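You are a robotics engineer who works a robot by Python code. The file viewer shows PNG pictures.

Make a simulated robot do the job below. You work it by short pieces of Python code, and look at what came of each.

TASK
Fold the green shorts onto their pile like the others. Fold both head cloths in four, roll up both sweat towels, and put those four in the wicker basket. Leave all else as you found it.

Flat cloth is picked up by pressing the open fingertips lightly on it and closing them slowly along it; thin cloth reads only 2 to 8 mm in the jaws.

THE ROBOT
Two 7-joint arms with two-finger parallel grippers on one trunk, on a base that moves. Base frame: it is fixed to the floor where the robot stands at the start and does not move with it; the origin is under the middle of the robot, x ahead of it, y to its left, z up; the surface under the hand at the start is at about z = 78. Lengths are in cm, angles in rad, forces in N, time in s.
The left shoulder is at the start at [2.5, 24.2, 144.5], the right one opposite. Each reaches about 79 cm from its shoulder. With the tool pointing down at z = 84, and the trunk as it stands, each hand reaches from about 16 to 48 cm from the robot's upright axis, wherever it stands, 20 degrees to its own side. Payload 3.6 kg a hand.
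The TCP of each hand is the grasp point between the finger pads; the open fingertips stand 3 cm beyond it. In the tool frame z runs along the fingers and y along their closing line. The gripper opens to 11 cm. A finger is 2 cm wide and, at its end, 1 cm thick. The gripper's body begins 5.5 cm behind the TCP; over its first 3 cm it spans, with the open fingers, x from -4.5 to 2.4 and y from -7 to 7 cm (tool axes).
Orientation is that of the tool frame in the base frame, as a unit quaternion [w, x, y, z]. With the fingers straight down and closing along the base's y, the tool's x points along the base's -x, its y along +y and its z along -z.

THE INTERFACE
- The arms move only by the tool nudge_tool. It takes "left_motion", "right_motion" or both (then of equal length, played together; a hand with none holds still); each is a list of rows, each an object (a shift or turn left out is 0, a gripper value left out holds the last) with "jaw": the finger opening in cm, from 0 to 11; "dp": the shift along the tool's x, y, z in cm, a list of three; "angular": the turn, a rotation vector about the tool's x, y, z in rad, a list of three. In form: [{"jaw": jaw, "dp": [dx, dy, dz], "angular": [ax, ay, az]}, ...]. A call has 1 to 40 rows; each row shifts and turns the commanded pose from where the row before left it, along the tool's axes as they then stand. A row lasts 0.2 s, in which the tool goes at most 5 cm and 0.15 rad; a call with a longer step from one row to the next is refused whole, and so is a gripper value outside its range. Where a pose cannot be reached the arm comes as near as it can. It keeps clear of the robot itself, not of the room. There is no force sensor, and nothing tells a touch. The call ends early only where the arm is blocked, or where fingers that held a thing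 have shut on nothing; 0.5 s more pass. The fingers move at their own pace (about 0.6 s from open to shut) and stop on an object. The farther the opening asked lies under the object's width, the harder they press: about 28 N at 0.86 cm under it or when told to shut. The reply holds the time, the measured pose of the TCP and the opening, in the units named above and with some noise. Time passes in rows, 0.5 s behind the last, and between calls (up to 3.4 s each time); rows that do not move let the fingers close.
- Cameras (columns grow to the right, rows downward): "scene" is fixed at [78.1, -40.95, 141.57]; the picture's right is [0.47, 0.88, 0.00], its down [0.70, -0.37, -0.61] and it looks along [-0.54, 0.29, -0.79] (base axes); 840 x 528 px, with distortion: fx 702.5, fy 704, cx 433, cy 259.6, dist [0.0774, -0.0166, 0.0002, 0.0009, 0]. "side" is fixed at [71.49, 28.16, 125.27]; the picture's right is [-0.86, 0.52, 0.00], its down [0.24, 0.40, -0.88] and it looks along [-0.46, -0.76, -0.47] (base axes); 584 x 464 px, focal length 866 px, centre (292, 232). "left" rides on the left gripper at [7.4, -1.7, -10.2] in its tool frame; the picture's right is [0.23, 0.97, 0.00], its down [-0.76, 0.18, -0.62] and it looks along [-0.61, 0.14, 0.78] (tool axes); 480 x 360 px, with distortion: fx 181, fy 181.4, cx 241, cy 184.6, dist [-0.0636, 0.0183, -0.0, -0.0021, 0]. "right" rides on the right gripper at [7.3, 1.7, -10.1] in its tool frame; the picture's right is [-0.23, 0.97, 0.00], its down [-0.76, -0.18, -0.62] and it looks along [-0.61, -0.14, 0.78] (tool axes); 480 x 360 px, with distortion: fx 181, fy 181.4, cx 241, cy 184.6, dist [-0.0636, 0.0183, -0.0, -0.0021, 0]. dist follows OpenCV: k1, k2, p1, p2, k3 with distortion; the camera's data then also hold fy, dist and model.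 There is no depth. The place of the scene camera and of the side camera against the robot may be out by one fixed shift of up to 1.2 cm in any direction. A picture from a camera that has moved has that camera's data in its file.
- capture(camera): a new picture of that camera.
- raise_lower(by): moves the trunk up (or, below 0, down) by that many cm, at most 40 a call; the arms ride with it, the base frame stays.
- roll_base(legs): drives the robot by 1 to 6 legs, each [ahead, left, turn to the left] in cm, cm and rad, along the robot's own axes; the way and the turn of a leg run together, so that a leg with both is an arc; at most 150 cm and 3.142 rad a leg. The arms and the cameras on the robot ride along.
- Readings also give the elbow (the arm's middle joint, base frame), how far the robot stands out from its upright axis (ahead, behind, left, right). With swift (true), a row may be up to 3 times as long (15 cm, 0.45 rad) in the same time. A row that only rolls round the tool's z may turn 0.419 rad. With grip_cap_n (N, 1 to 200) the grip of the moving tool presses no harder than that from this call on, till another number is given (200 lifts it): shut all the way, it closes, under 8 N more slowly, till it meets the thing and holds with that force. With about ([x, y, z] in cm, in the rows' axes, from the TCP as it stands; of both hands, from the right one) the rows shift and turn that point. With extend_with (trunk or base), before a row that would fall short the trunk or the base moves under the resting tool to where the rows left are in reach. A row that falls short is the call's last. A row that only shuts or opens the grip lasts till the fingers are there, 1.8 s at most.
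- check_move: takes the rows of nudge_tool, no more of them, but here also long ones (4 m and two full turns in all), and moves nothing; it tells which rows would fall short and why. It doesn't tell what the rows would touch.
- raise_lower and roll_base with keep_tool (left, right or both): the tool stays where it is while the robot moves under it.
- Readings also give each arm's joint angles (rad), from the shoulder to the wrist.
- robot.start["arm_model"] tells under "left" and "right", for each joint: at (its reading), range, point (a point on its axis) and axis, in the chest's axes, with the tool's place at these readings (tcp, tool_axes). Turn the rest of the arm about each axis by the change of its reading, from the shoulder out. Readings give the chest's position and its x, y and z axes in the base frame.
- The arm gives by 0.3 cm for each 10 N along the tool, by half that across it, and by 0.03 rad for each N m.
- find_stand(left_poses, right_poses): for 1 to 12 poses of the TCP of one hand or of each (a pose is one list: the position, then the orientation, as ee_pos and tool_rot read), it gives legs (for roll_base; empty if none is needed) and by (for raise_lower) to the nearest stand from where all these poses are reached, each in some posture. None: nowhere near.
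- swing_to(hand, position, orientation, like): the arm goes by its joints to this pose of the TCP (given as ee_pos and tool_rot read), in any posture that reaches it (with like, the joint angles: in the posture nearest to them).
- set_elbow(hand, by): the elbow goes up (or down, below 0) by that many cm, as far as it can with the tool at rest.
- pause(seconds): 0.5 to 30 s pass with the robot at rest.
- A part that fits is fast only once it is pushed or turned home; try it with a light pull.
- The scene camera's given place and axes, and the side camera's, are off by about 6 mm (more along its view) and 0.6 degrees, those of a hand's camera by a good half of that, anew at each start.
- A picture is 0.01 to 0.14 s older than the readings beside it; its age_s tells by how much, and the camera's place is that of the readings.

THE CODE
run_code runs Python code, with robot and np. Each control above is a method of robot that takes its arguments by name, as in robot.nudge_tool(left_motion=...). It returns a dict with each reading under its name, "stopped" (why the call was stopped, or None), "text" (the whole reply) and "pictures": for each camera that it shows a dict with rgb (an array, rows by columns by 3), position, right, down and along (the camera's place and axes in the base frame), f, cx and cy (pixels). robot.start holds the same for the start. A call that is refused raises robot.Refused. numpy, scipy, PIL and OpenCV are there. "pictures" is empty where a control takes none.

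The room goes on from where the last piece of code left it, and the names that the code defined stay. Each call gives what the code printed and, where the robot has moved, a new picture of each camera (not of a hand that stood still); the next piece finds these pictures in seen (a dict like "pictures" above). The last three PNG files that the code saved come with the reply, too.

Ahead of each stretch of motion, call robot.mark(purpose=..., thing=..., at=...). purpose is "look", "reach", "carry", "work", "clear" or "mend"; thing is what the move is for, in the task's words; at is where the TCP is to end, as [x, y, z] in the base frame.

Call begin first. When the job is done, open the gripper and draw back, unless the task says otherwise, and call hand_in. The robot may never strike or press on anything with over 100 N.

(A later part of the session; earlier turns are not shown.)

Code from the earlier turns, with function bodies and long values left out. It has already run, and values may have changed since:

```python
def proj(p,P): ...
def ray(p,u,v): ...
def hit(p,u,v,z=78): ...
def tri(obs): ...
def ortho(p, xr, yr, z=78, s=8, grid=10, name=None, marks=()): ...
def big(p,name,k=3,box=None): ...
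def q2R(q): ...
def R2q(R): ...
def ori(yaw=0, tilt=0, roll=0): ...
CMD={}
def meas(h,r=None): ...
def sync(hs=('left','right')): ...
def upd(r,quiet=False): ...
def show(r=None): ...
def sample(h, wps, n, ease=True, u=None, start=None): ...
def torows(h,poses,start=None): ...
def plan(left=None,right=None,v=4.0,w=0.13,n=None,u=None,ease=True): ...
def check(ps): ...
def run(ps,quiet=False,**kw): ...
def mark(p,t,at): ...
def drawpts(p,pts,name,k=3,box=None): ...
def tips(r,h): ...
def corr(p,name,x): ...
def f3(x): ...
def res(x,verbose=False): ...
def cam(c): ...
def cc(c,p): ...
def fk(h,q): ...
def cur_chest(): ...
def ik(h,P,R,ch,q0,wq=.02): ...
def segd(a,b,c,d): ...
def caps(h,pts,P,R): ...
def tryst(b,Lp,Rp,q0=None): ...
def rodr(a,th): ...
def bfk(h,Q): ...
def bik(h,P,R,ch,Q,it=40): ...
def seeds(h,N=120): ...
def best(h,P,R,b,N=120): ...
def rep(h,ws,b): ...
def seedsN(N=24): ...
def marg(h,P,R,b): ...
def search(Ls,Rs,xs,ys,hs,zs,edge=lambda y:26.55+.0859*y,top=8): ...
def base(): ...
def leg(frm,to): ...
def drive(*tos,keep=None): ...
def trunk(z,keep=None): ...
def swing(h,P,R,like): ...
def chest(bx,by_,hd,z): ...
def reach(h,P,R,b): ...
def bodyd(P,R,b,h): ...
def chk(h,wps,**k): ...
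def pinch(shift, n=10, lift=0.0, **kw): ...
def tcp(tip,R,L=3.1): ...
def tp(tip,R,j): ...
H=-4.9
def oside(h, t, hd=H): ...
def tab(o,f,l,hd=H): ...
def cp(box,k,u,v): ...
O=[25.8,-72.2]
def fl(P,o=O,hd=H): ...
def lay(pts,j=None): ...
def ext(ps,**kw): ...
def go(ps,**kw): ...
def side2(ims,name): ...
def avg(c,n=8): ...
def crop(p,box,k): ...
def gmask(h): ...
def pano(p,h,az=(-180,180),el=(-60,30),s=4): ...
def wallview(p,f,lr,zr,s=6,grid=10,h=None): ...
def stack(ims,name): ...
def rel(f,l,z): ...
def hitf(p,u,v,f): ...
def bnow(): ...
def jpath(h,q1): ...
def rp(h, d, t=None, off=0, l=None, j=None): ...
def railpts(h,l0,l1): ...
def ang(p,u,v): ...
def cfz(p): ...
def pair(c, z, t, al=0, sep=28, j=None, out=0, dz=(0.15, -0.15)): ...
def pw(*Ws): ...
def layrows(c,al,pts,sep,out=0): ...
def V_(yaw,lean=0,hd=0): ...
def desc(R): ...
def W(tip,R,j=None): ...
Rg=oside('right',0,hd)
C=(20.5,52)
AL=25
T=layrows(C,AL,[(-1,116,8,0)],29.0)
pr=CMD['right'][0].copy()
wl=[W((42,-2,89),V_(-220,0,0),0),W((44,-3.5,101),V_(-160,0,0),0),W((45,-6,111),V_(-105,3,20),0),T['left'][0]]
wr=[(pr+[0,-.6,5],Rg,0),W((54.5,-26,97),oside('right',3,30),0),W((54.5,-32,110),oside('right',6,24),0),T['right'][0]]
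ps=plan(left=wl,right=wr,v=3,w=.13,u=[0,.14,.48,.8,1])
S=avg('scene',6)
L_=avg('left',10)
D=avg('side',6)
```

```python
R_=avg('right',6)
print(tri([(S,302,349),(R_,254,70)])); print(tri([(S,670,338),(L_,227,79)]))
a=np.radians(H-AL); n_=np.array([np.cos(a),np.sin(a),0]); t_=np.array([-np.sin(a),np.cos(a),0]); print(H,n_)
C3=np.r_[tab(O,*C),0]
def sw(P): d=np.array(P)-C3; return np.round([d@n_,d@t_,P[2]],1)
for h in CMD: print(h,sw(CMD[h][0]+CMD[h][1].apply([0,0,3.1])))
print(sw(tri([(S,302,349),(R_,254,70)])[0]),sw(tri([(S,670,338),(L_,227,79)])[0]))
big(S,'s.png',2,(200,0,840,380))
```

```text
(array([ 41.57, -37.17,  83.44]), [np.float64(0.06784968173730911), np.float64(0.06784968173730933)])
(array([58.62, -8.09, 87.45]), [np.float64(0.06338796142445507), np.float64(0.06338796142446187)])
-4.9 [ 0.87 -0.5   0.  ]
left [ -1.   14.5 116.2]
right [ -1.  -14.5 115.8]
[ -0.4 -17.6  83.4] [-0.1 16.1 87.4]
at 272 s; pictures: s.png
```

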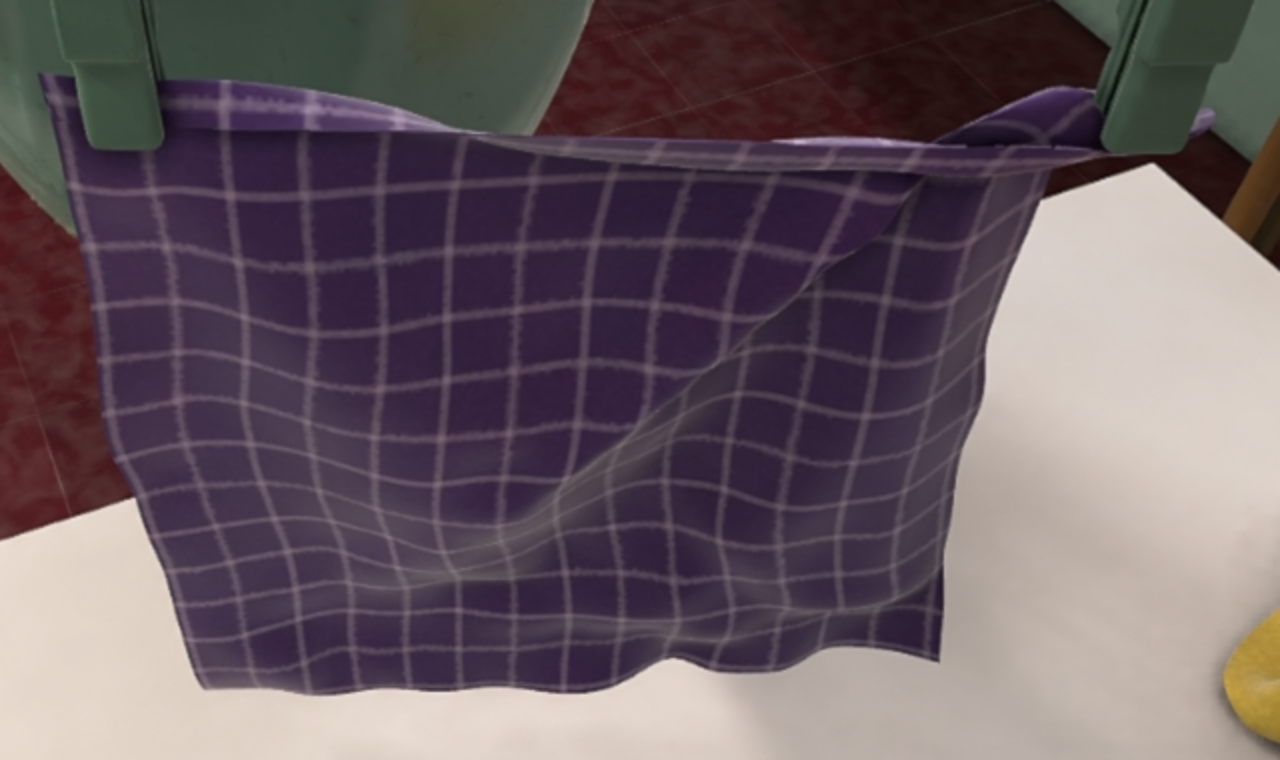

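```python
def HP(h,s,w,z,t,j=None,hd=None):
    R=oside(h,t,H-AL if hd is None else hd); P=C3+s*n_+w*t_+[0,0,z+(0.15 if h=='left' else -0.15)]
    return (tcp(P,R),R,j)
pts=[(-2,111.3,8),(2,107.3,14),(10,101,26),(18,95,38),(22.5,91.5,45)]
wr=[HP('right',s,-14.4,z,t,0) for s,z,t in pts]; wl=[HP('left',s,14.3,z-3.6,t,0) for s,z,t in pts]
ps=plan(left=wl,right=wr,v=2.0)
mark('mend','purple head cloth',wr[-1][0]); go(ps)
```

```text
every row is in reach
t 277.1 stopped None base [10.25, -18.78, -0.084] chest [13.75, -19.23, 124.93] trunk [-36.3, 40.0] out [68.0, 30.0, 37.0, 48.0]
  left [ 75.38 -19.95  90.18] err [-0.02 -0.08 -0.06] 0.009 jaw 0.2 q [1.012, 0.225, -1.115, 1.136, 0.799, -0.929, -0.855] el [43.29, 7.01, 106.89]
  right [ 61.13 -44.82  93.41] err [ 0.04 -0.07 -0.13] 0.002 jaw 0.22 q [1.419, 0.656, -1.848, 1.871, 0.997, -1.745, 0.899] el [37.68, -62.27, 117.41]
at 277 s; pictures: scene, right, left, side
```

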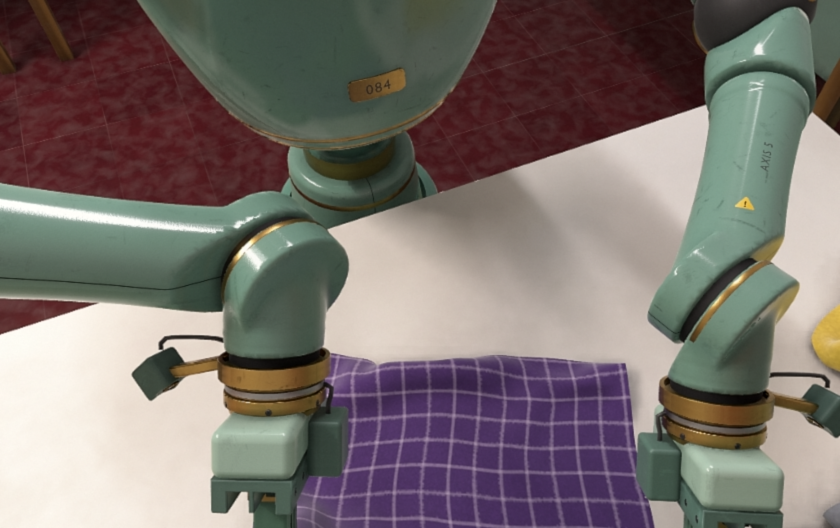

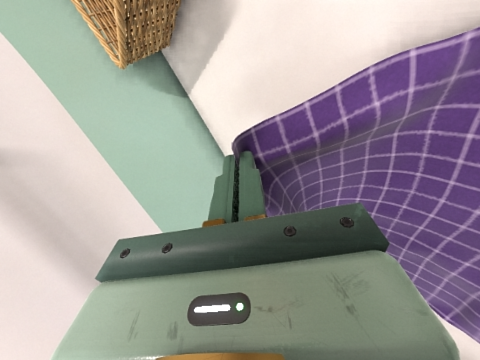

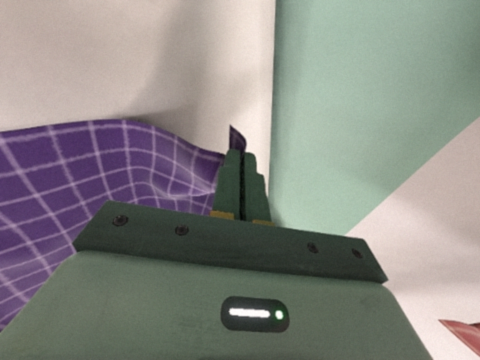

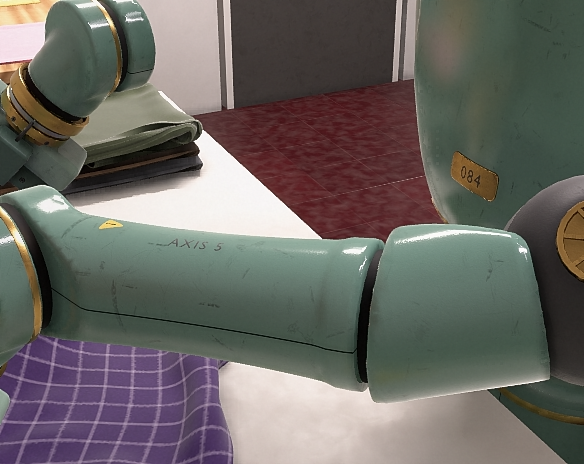

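```python
S=avg('scene',6); D=avg('side',6)
big(S,'s.png',3,(290,330,680,528)); big(D,'d.png',4,(0,320,280,464))
for u,v in [(626,363),(560,359),(500,355),(440,360),(380,363),(335,356),(631,420),(636,480)]: print((u,v),sw(hit(S,u,v,78.2)))
for u,v in [(218,375),(218,400),(232,460)]: print((u,v),sw(hit(D,u,v,78.2)))
```

```text
(626, 363) [-2.7 14.5 78.2]
(560, 359) [-3.   7.9 78.2]
(500, 355) [-3.2  1.8 78.2]
(440, 360) [-2.5 -4.4 78.2]
(380, 363) [ -2.  -10.5  78.2]
(335, 356) [ -2.7 -15.3  78.2]
(631, 420) [ 3.5 14.1 78.2]
(636, 480) [ 9.2 13.7 78.2]
(218, 375) [-1.3 -9.3 78.2]
(218, 400) [-1.5 -5.8 78.2]
(232, 460) [-3.1  1.6 78.2]
at 277 s; pictures: s.png, d.png
```

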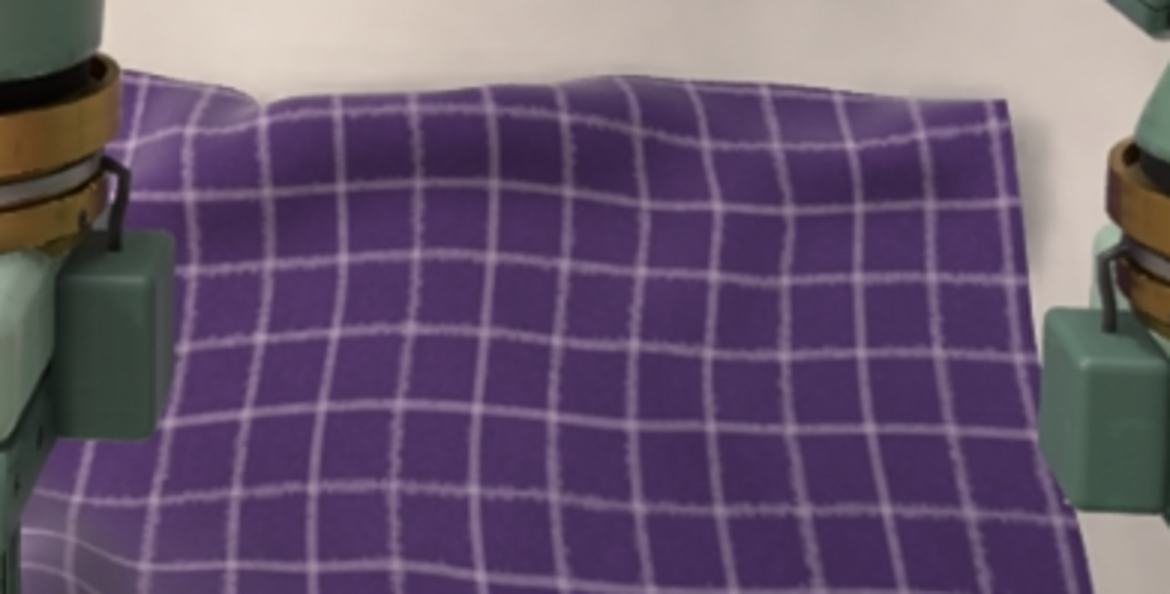

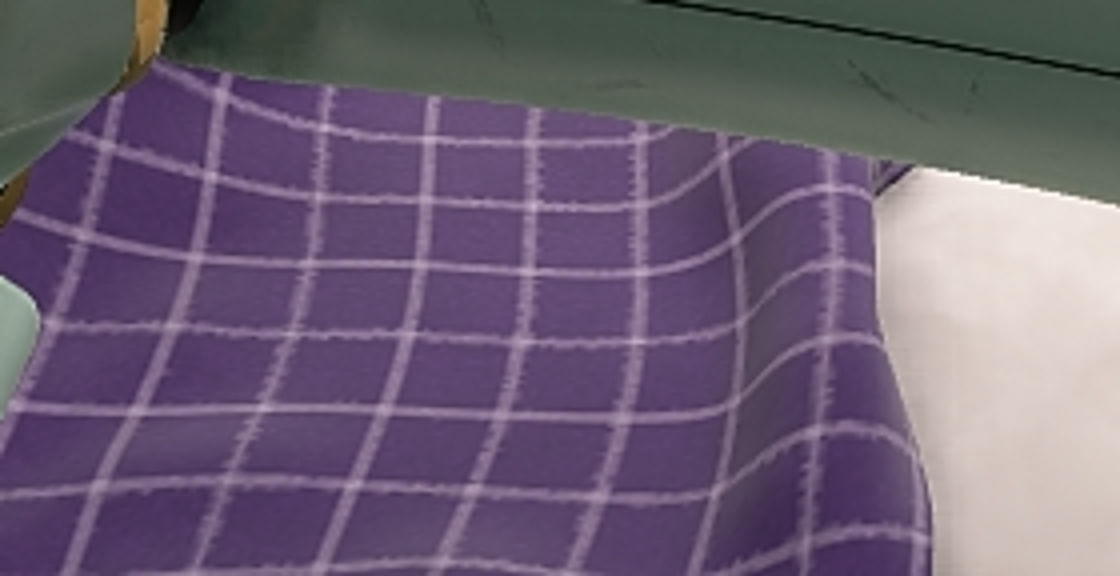

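```python
pts=[(24.5,-1,92.3,47),(26.3,-2.3,91.5,49)]
wr=[HP('right',s,-14.4+w,z,t,0) for s,w,z,t in pts]; wl=[HP('left',s,14.3+w,z-3.6,t,0) for s,w,z,t in pts]
ps=plan(left=wl,right=wr,v=1.2); go(ps)
S=avg('scene',6); D=avg('side',6)
big(S,'s.png',3,(270,330,680,528)); big(D,'d.png',4,(0,320,280,464))
```

```text
every row is in reach
t 278.8 stopped None base [10.25, -18.78, -0.084] chest [13.76, -19.23, 124.93] trunk [-36.3, 40.0] out [70.0, 30.0, 32.0, 50.0]
  left [ 77.42 -23.78  90.01] err [ 0.   -0.1  -0.07] 0.005 jaw 0.2 q [1.049, 0.08, -1.126, 0.915, 0.705, -0.77, -0.894] el [43.8, 2.5, 107.61]
  right [ 63.17 -48.66  93.26] err [ 0.06 -0.1  -0.12] 0.003 jaw 0.22 q [1.412, 0.717, -1.861, 1.813, 0.859, -1.632, 0.826] el [36.49, -63.8, 117.49]
at 279 s; pictures: scene, right, left, side, s.png, d.png
```

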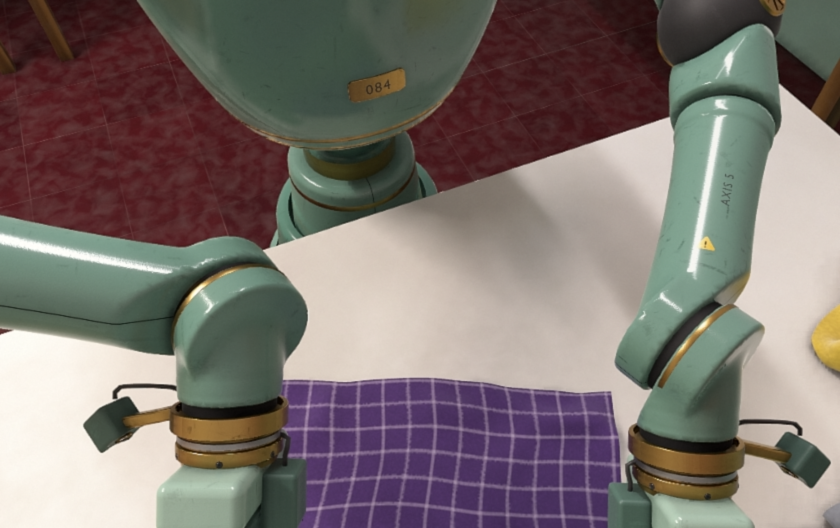

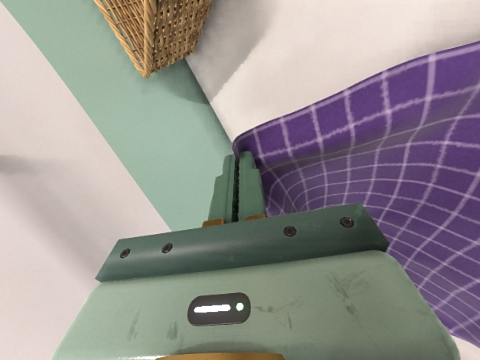

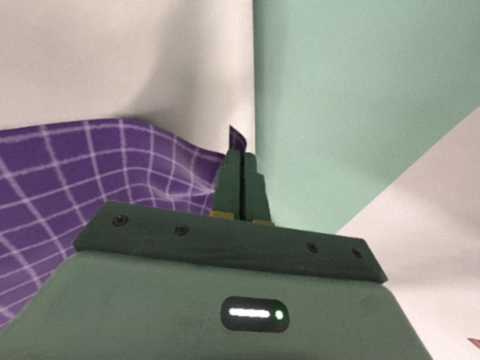

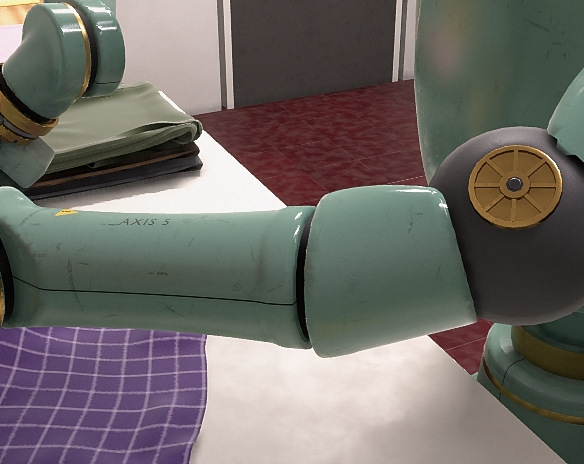

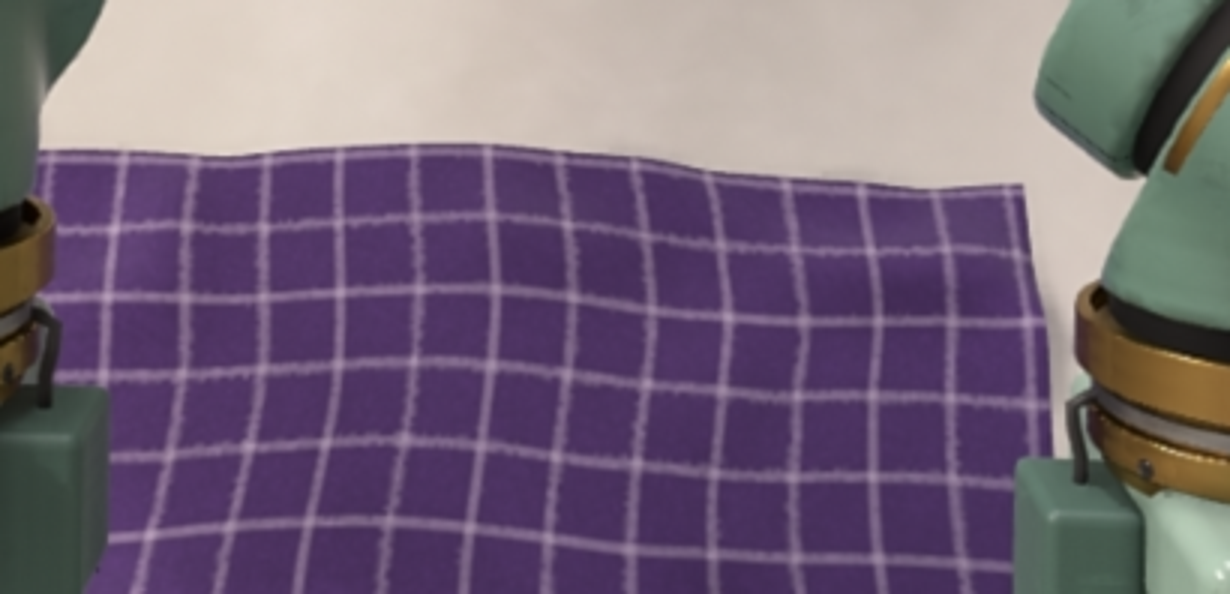

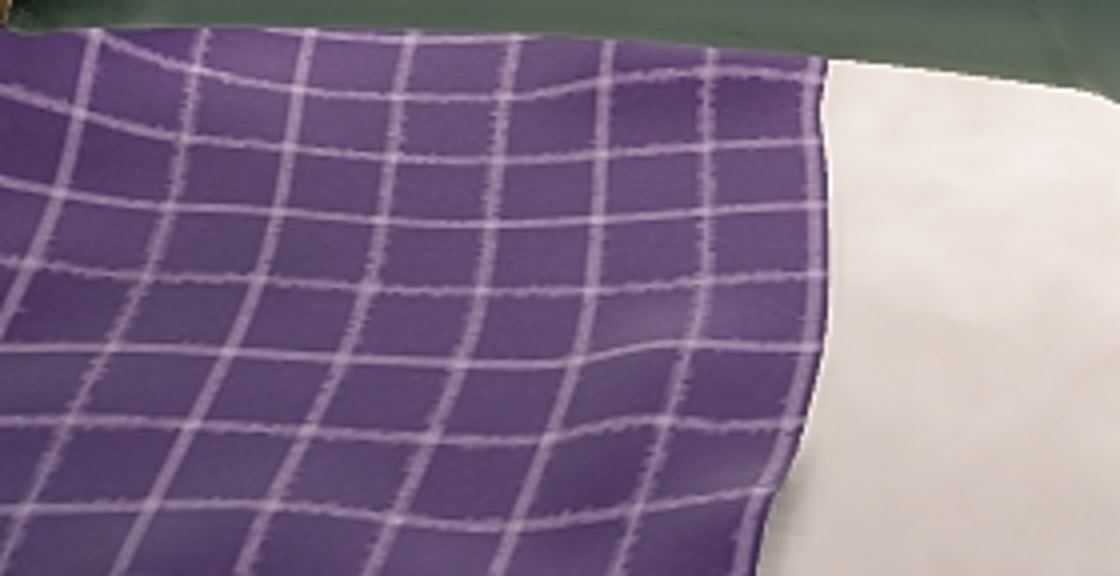

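```python
bx=(270,330,680,528)
for u,v in [(1023,185),(790,178),(560,150),(340,148),(125,150),(48,150),(1050,400)]: print(sw(hit(S,*cp(bx,3,u,v),78.1)))
for u,v in [(826,70),(830,280),(760,560)]: print(sw(hit(D,*cp((0,320,280,464),4,u,v),78.1)))
```

```text
[ 0.4 12.5 78.1]
[ 0.4  4.9 78.1]
[-0.4 -2.7 78.1]
[ -0.3 -10.1  78.1]
[ -0.  -17.4  78.1]
[  0.  -20.   78.1]
[ 7.7 12.5 78.1]
[  0.2 -15.4  78.1]
[-0.5 -7.4 78.1]
[ 0.3  1.4 78.1]
at 279 s; pictures: none, as the robot has not moved
```

```python
def arc(h,th,r,w,t,j=0,F=17.6):
    return HP(h,F+r*np.cos(np.radians(th)),w,78.8+r*np.sin(np.radians(th)),t,j)
pts=[(72,13.4,-4.2,46),(105,12.4,-5.8,44),(138,12.8,-6.3,42),(165,14.2,-6.3,40)]
wr=[arc('right',th,r,-14.4+w,t) for th,r,w,t in pts]; wl=[arc('left',th,r-3.5,14.3+w,t) for th,r,w,t in pts]
ps=plan(left=wl,right=wr,v=2.0,u=[0,.18,.45,.73,1])
mark('work','purple head cloth',wr[-1][0]); go(ps)
S=avg('scene',4); big(S,'s.png',2.5,(130,300,700,528))
```

```text
every row is in reach
t 283.1 stopped None base [10.25, -18.78, -0.084] chest [13.72, -19.22, 124.98] trunk [-36.3, 40.0] out [51.0, 30.0, 42.0, 48.0]
  left [ 59.14 -17.86  84.08] err [-0.08 -0.03 -0.01] 0.002 jaw 0.2 q [0.654, 0.426, -1.136, 1.716, 0.564, -1.225, -0.482] el [35.09, 13.8, 100.39]
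  right [ 42.01 -41.13  84.6 ] err [ 0.02 -0.1  -0.1 ] 0.002 jaw 0.22 q [1.061, 0.661, -1.995, 2.208, 0.899, -2.183, 1.445] el [33.09, -62.21, 108.92]
at 283 s; pictures: scene, right, left, side, s.png
```

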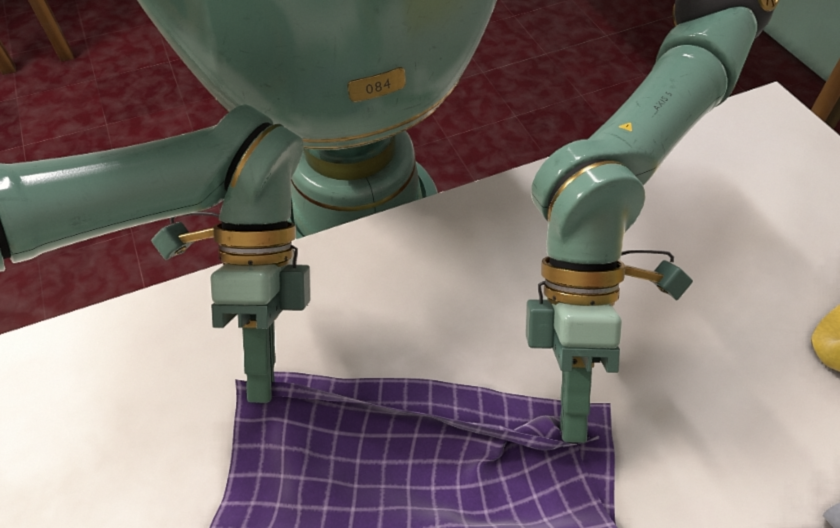

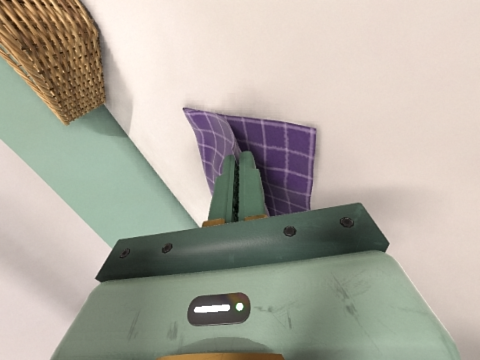

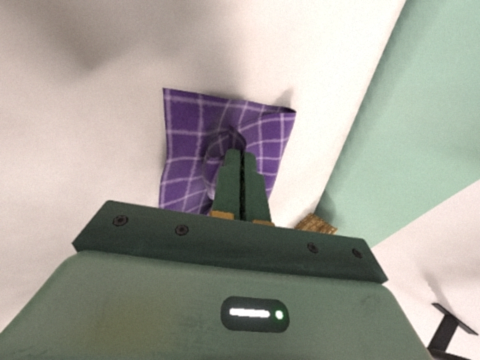

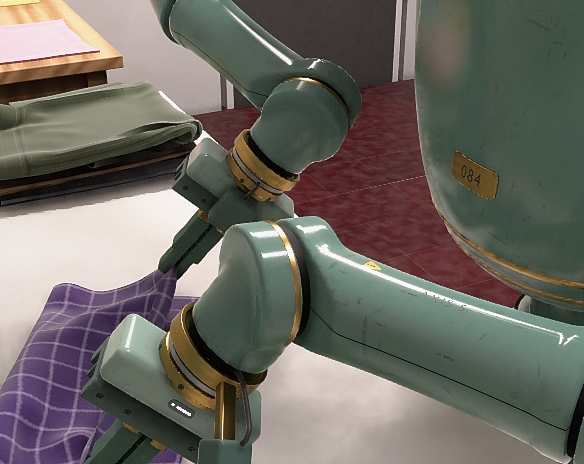

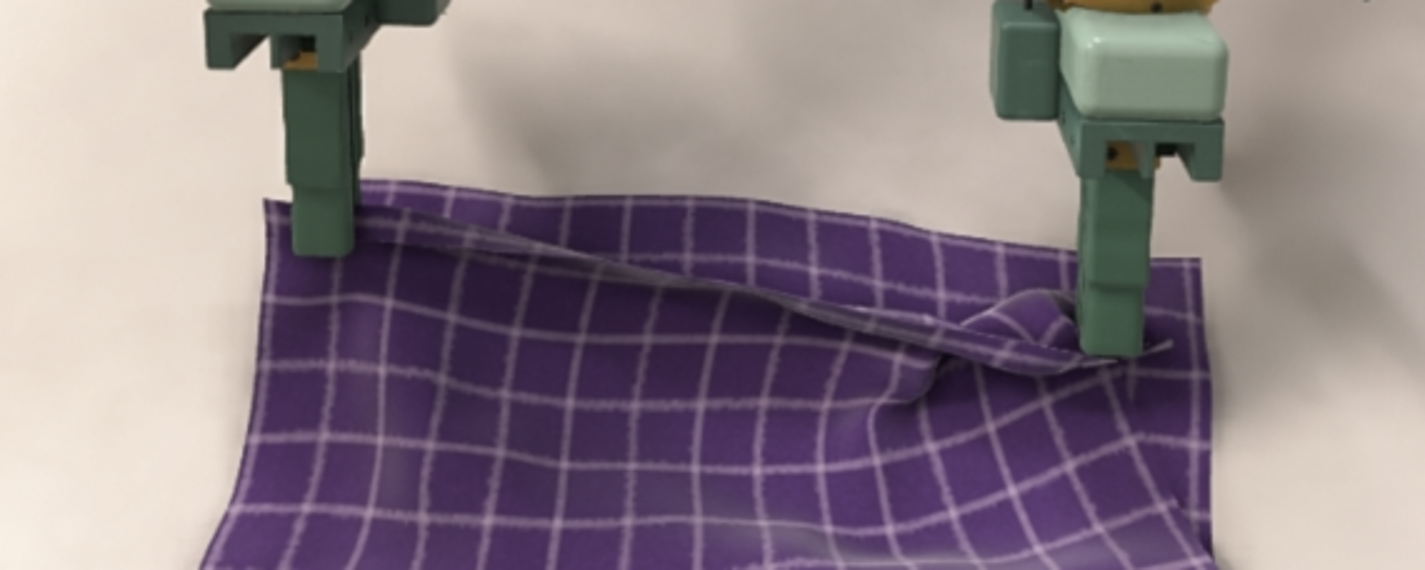

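```python
L_=avg('left',8); R_=avg('right',8); S=avg('scene',6)
bl=(150,70,310,220); br=(170,90,330,240)
side2([crop(L_,bl,4.5),crop(R_,br,4.5)],'h.png')
print('L corner',sw(hit(L_,163.5,88,78.1)),sw(hit(S,610,403,78.1)),'L fold',sw(hit(L_,296,111,78.6)))
print('R corner',sw(hit(R_,316,128,78.1)),'R fold',sw(hit(R_,183.5,108,78.6)))
print([sw(hit(S,*cp((130,300,700,528),2.5,u,v),78.1)) for u,v in [(365,180),(560,197),(750,200),(940,232)]])
for h in CMD: print(h,sw(CMD[h][0]+CMD[h][1].apply([0,0,3.1])))
```

```text
L corner [ 2.3 12.4 78.1] [ 1.7 12.3 78.1] L fold [18.2 10.9 78.6]
R corner [ -1.  -22.5  78.1] R fold [ 15.7 -24.2  78.6]
[array([ -0.8, -21.1,  78.1]), array([ -0.2, -13.1,  78.1]), array([-0.3, -5.4, 78.1]), array([ 0.9,  2.2, 78.1])]
left [ 7.3  8.  81.7]
right [  3.9 -20.7  82.3]
at 283 s; pictures: h.png
```

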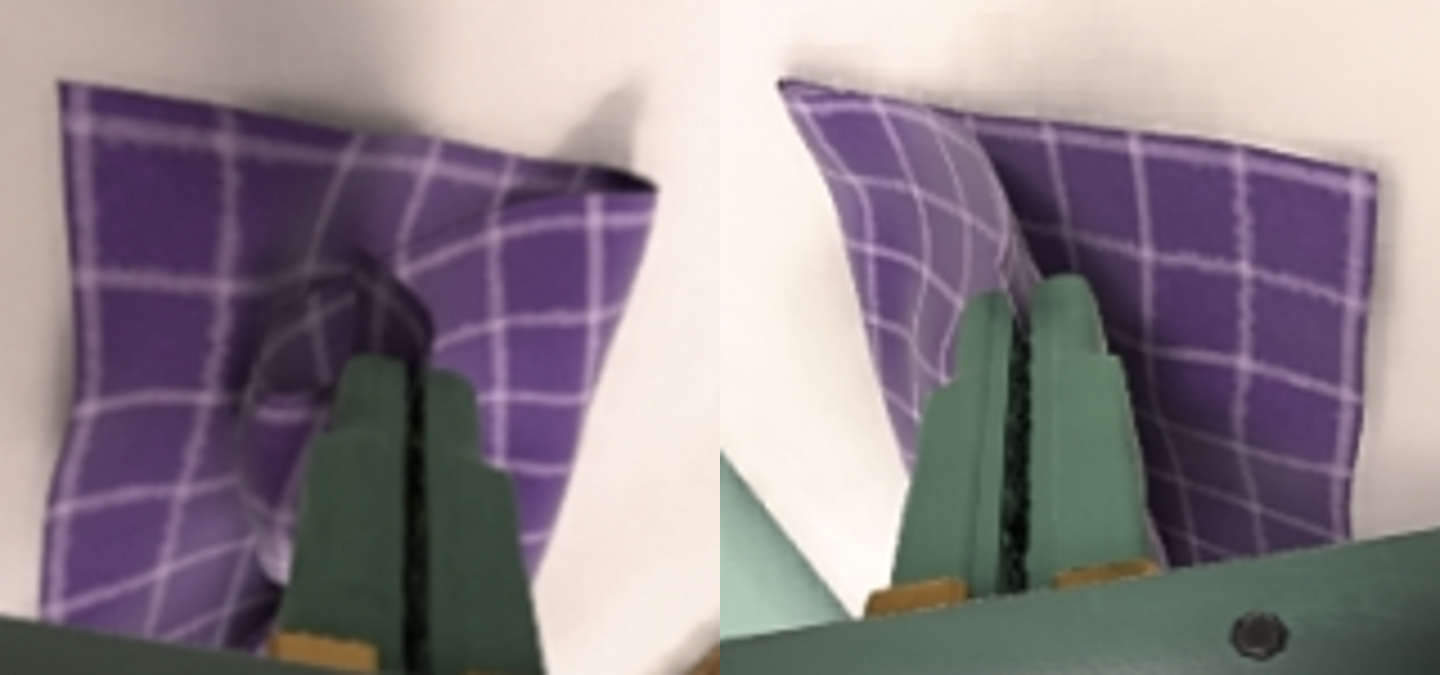

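```python
sr,wr_,sl,wl_=1.5,-20.9,7.2,8.0
ps=plan(left=[HP('left',sl,wl_,79.9,40,0)],right=[HP('right',sr+.8,wr_,80.8,41,0),HP('right',sr,wr_,79.8,42,0)],v=1.2)
rel=[(0,79.9,42,1.5),(-.3,80.2,41,2.6),(-1.6,81,37,3),(-3,82.6,31,3.2),(-4,85.5,22,3.5)]
for h,s0,w0 in(('left',sl,wl_),('right',sr,wr_)):
    ps[h]+= [HP(h,s0+s,w0+(-s*.3 if h=='left' else 0),z+(.2 if h=='left' else 0),t,j*(1.2 if h=='left' else 1)) for s,z,t,j in rel]
ps['right'][-1]=HP('right',sr-3.3,wr_,85.5,24,3.5); ps['left'][-1]=HP('left',sl-4.5,wl_+1.4,85.5,24,4)
mark('clear','purple head cloth',ps['right'][-1][0]); go(ps)
L_=avg('left',4); R_=avg('right',4); S=avg('scene',4)
side2([crop(L_,(140,70,340,240),4),crop(R_,(150,70,350,240),4)],'h.png'); big(S,'s.png',2.5,(130,300,700,528))
```

```text
every row is in reach
t 285.6 stopped None base [10.25, -18.78, -0.084] chest [13.74, -19.22, 124.98] trunk [-36.3, 40.0] out [50.0, 30.0, 43.0, 49.0]
  left [ 56.54 -14.74  88.46] err [-0.06 -0.03 -0.02] 0.007 jaw 3.87 q [0.756, 0.475, -1.079, 1.864, 1.068, -1.698, -0.391] el [37.29, 15.11, 102.78]
  right [ 37.54 -38.79  88.05] err [-0.05 -0.06 -0.13] 0.003 jaw 3.45 q [1.084, 0.714, -1.869, 2.402, 1.189, -2.164, 1.405] el [32.89, -63.39, 110.1]
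at 286 s; pictures: scene, right, left, side, h.png, s.png
```

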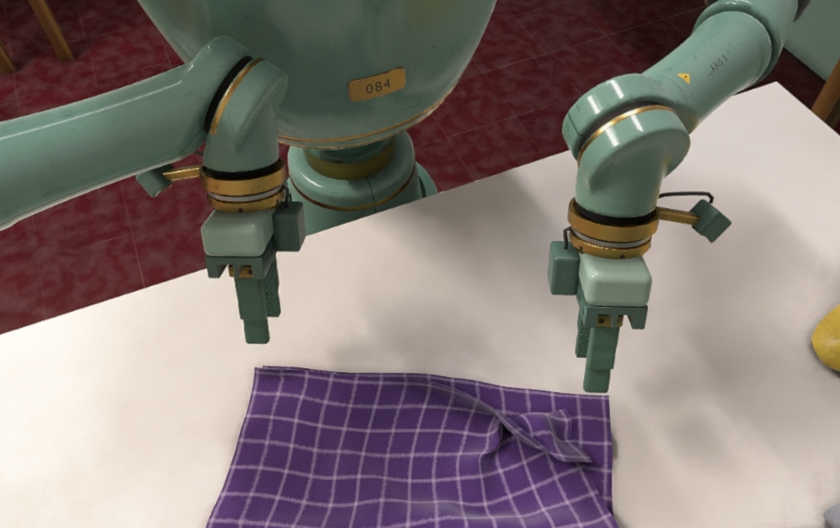

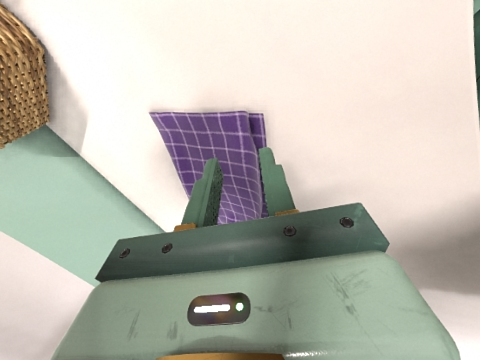

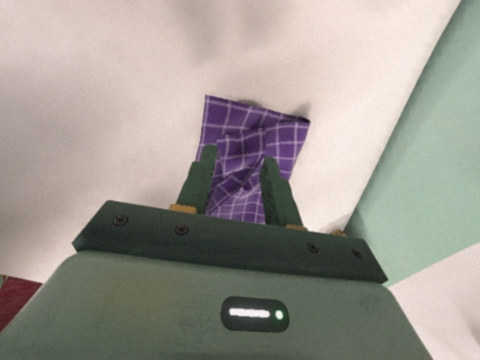

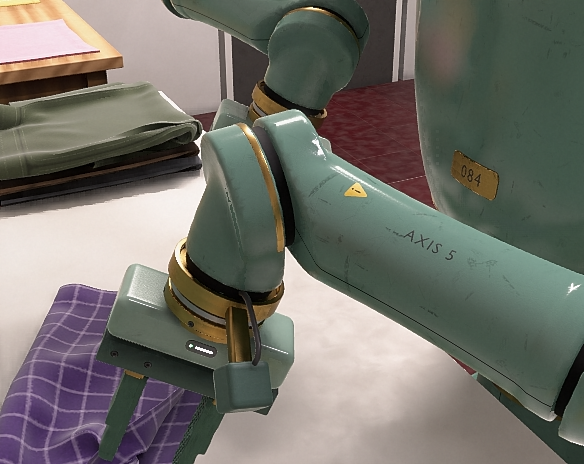

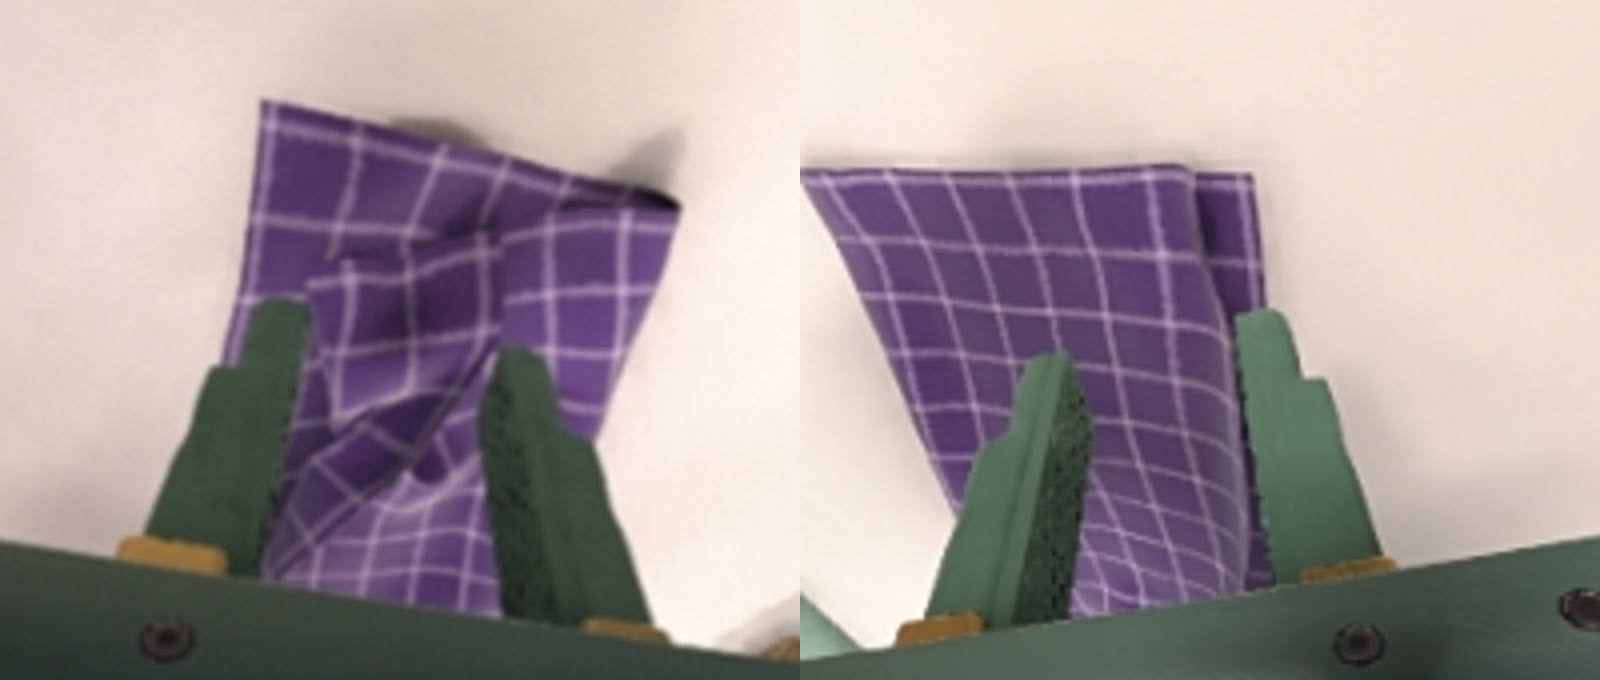

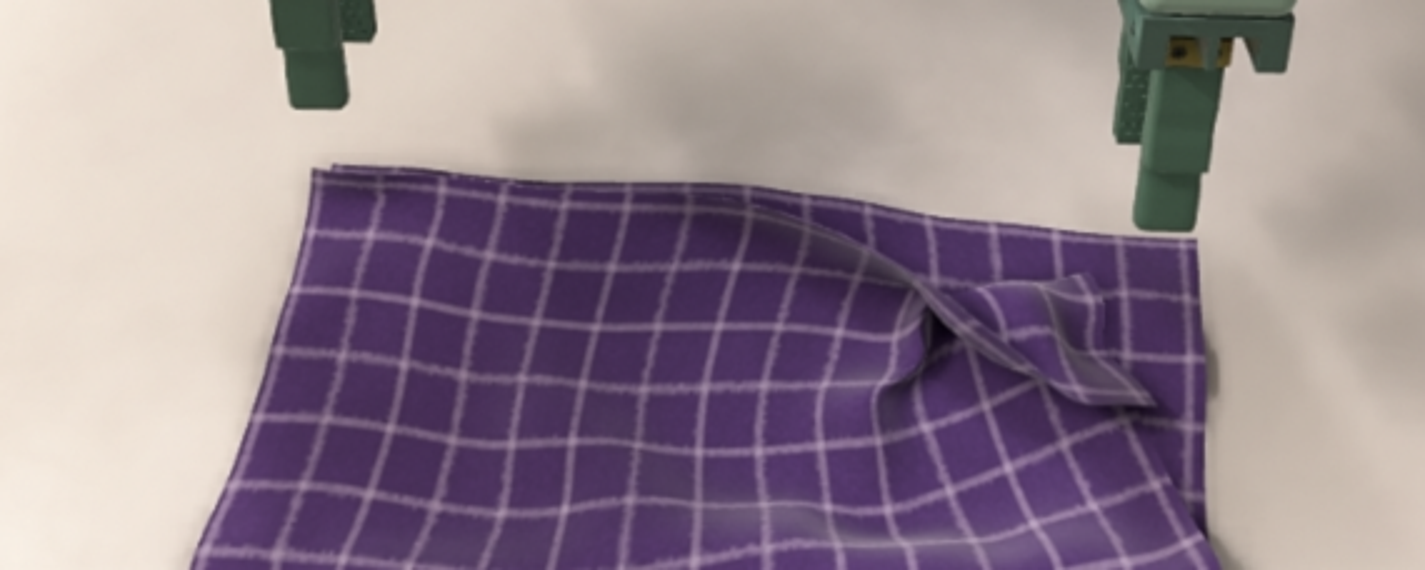

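```python
L_=avg('left',10); S=avg('scene',8)
bs=(470,380,640,500); bl=(190,85,320,205)
side2([crop(S,bs,6),crop(L_,bl,6)],'h.png')
k=tri([(S,593.2,463.2),(L_,265,128)]); print(sw(k[0]),k[1])
k=tri([(S,*cp((130,300,700,528),2.5,1085,272)),(L_,*cp((140,70,340,240),4,335,260))]); print(sw(k[0]),k[1])
```

```text
[ 8.5  9.8 79.8] [np.float64(0.06871100807428726), np.float64(0.06871100807426869)]
[ 3.3  8.  79.2] [np.float64(0.5734337050506919), np.float64(0.5734337050506888)]
at 286 s; pictures: h.png
```

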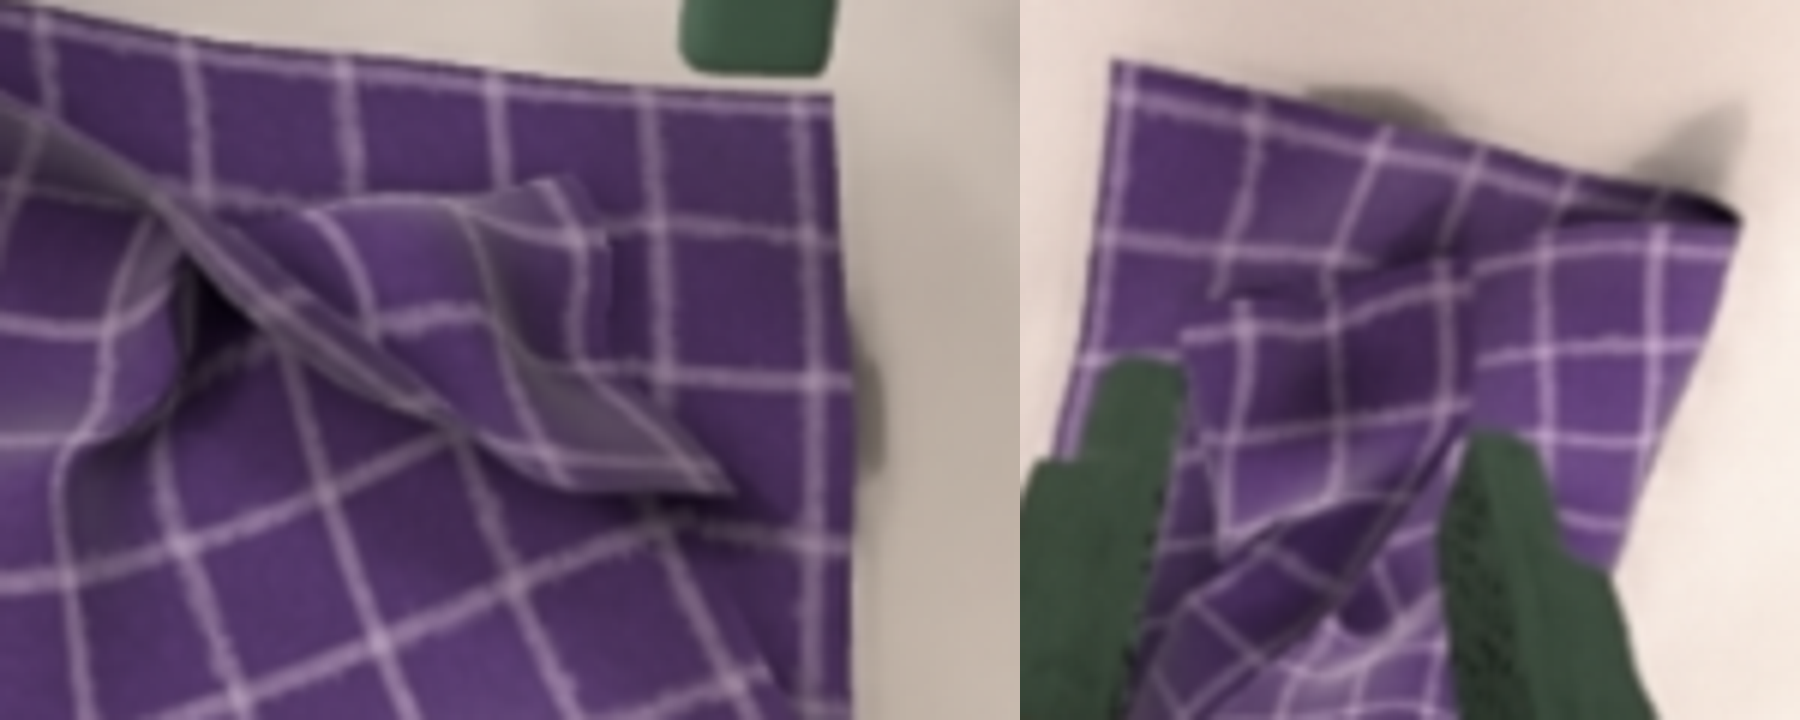

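```python
wl=[HP('left',6.3,8.4,83,6,3.4),HP('left',7.35,8.15,78.6,0,3.4)]
mark('mend','purple head cloth',wl[-1][0]); go(plan(left=wl,v=1.5))
L_=avg('left',6); S=avg('scene',4)
side2([crop(S,bs,6),crop(L_,(180,95,310,215),6)],'h.png')
```

```text
every row is in reach
t 288.8 stopped None base [10.25, -18.78, -0.084] chest [13.74, -19.22, 124.98] trunk [-36.3, 40.0] out [57.0, 30.0, 32.0, 49.0]
  left [ 61.03 -18.72  81.84] err [-0.07  0.02 -0.01] 0.005 jaw 3.38 q [0.948, 0.084, -1.114, 1.058, 1.342, -1.801, -0.62] el [41.92, 2.71, 105.19]
  right [ 37.55 -38.8   88.09] err [-0.04 -0.07 -0.09] 0.005 jaw 3.45 q [1.084, 0.714, -1.869, 2.403, 1.19, -2.168, 1.41] el [32.89, -63.39, 110.1]
at 289 s; pictures: scene, left, side, h.png
```

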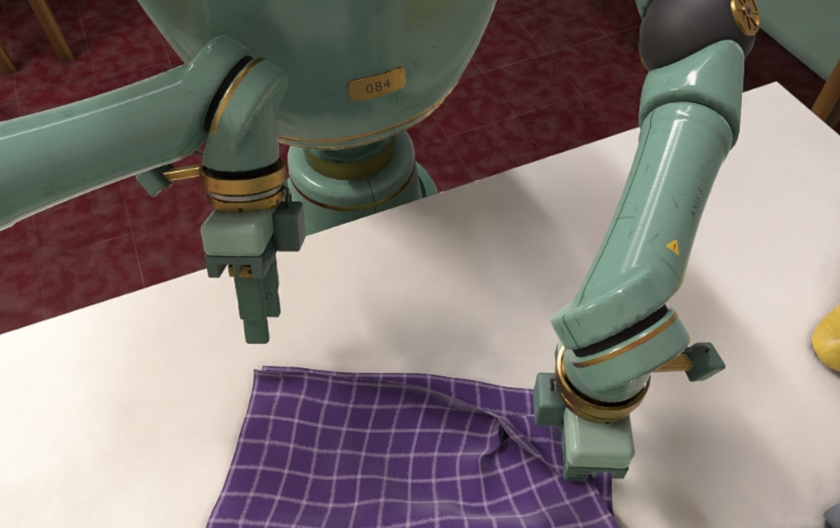

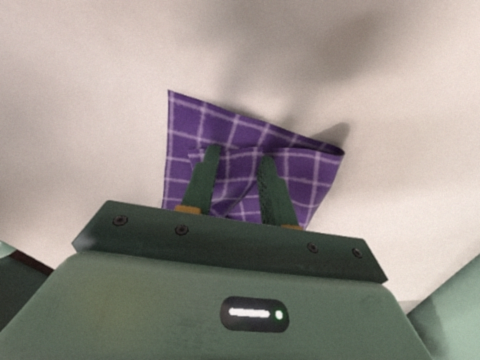

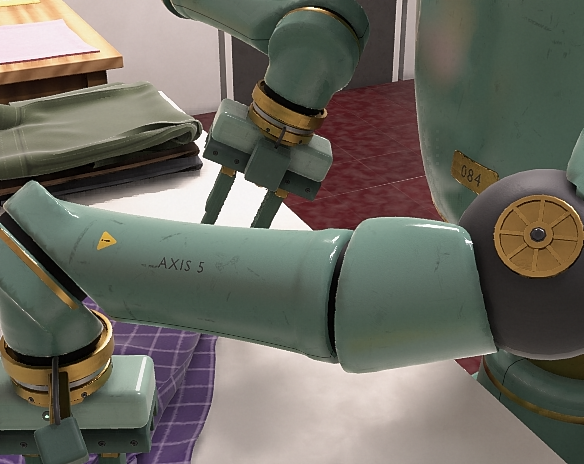

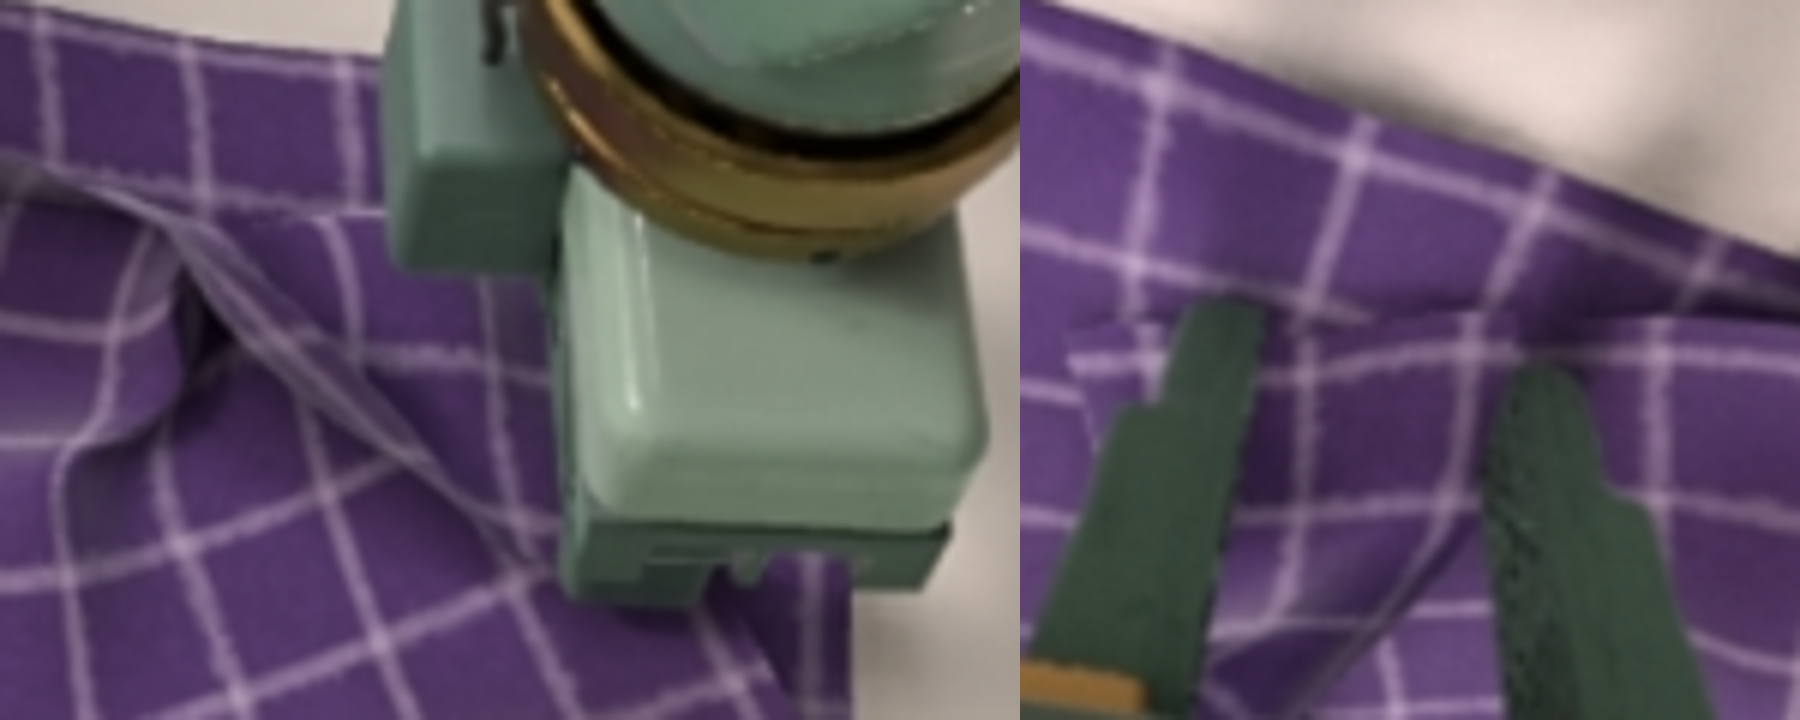

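```python
run({'left':[HP('left',7.35,8.1,78.35,0,3.4)]},quiet=True); print(meas('left')[0]-CMD['left'][0])
pinch({'left':-1.0*n_},7)
go(plan(left=[HP('left',5.8,8.3,80.3,8,0)],v=1))
L_=avg('left',6); S=avg('scene',4)
side2([crop(S,bs,6),crop(L_,(180,95,310,215),6)],'h.png')
```

```text
[-0.05 -0.05  0.  ]
t 291.3 stopped None base [10.25, -18.78, -0.084] chest [13.74, -19.23, 124.98] trunk [-36.3, 40.0] out [56.0, 30.0, 33.0, 49.0]
  left [ 60.21 -18.34  81.61] err [ 0.   -0.06  0.01] 0.006 jaw 0.2 q [0.929, 0.11, -1.119, 1.112, 1.342, -1.813, -0.592] el [41.62, 3.51, 104.69]
  right [ 37.55 -38.81  88.08] err [-0.04 -0.08 -0.1 ] 0.005 jaw 3.45 q [1.084, 0.714, -1.869, 2.403, 1.19, -2.168, 1.41] el [32.89, -63.39, 110.1]
every row is in reach
t 293.0 stopped None base [10.25, -18.78, -0.084] chest [13.75, -19.23, 124.98] trunk [-36.3, 40.0] out [54.0, 30.0, 36.0, 49.0]
  left [ 59.54 -17.65  83.48] err [ 0.08 -0.03 -0.04] 0.002 jaw 0.2 q [0.878, 0.229, -1.117, 1.37, 1.265, -1.773, -0.511] el [40.6, 7.42, 103.68]
  right [ 37.56 -38.8   88.08] err [-0.03 -0.07 -0.1 ] 0.005 jaw 3.45 q [1.084, 0.714, -1.869, 2.403, 1.19, -2.168, 1.41] el [32.89, -63.39, 110.1]
at 293 s; pictures: scene, left, side, h.png
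```

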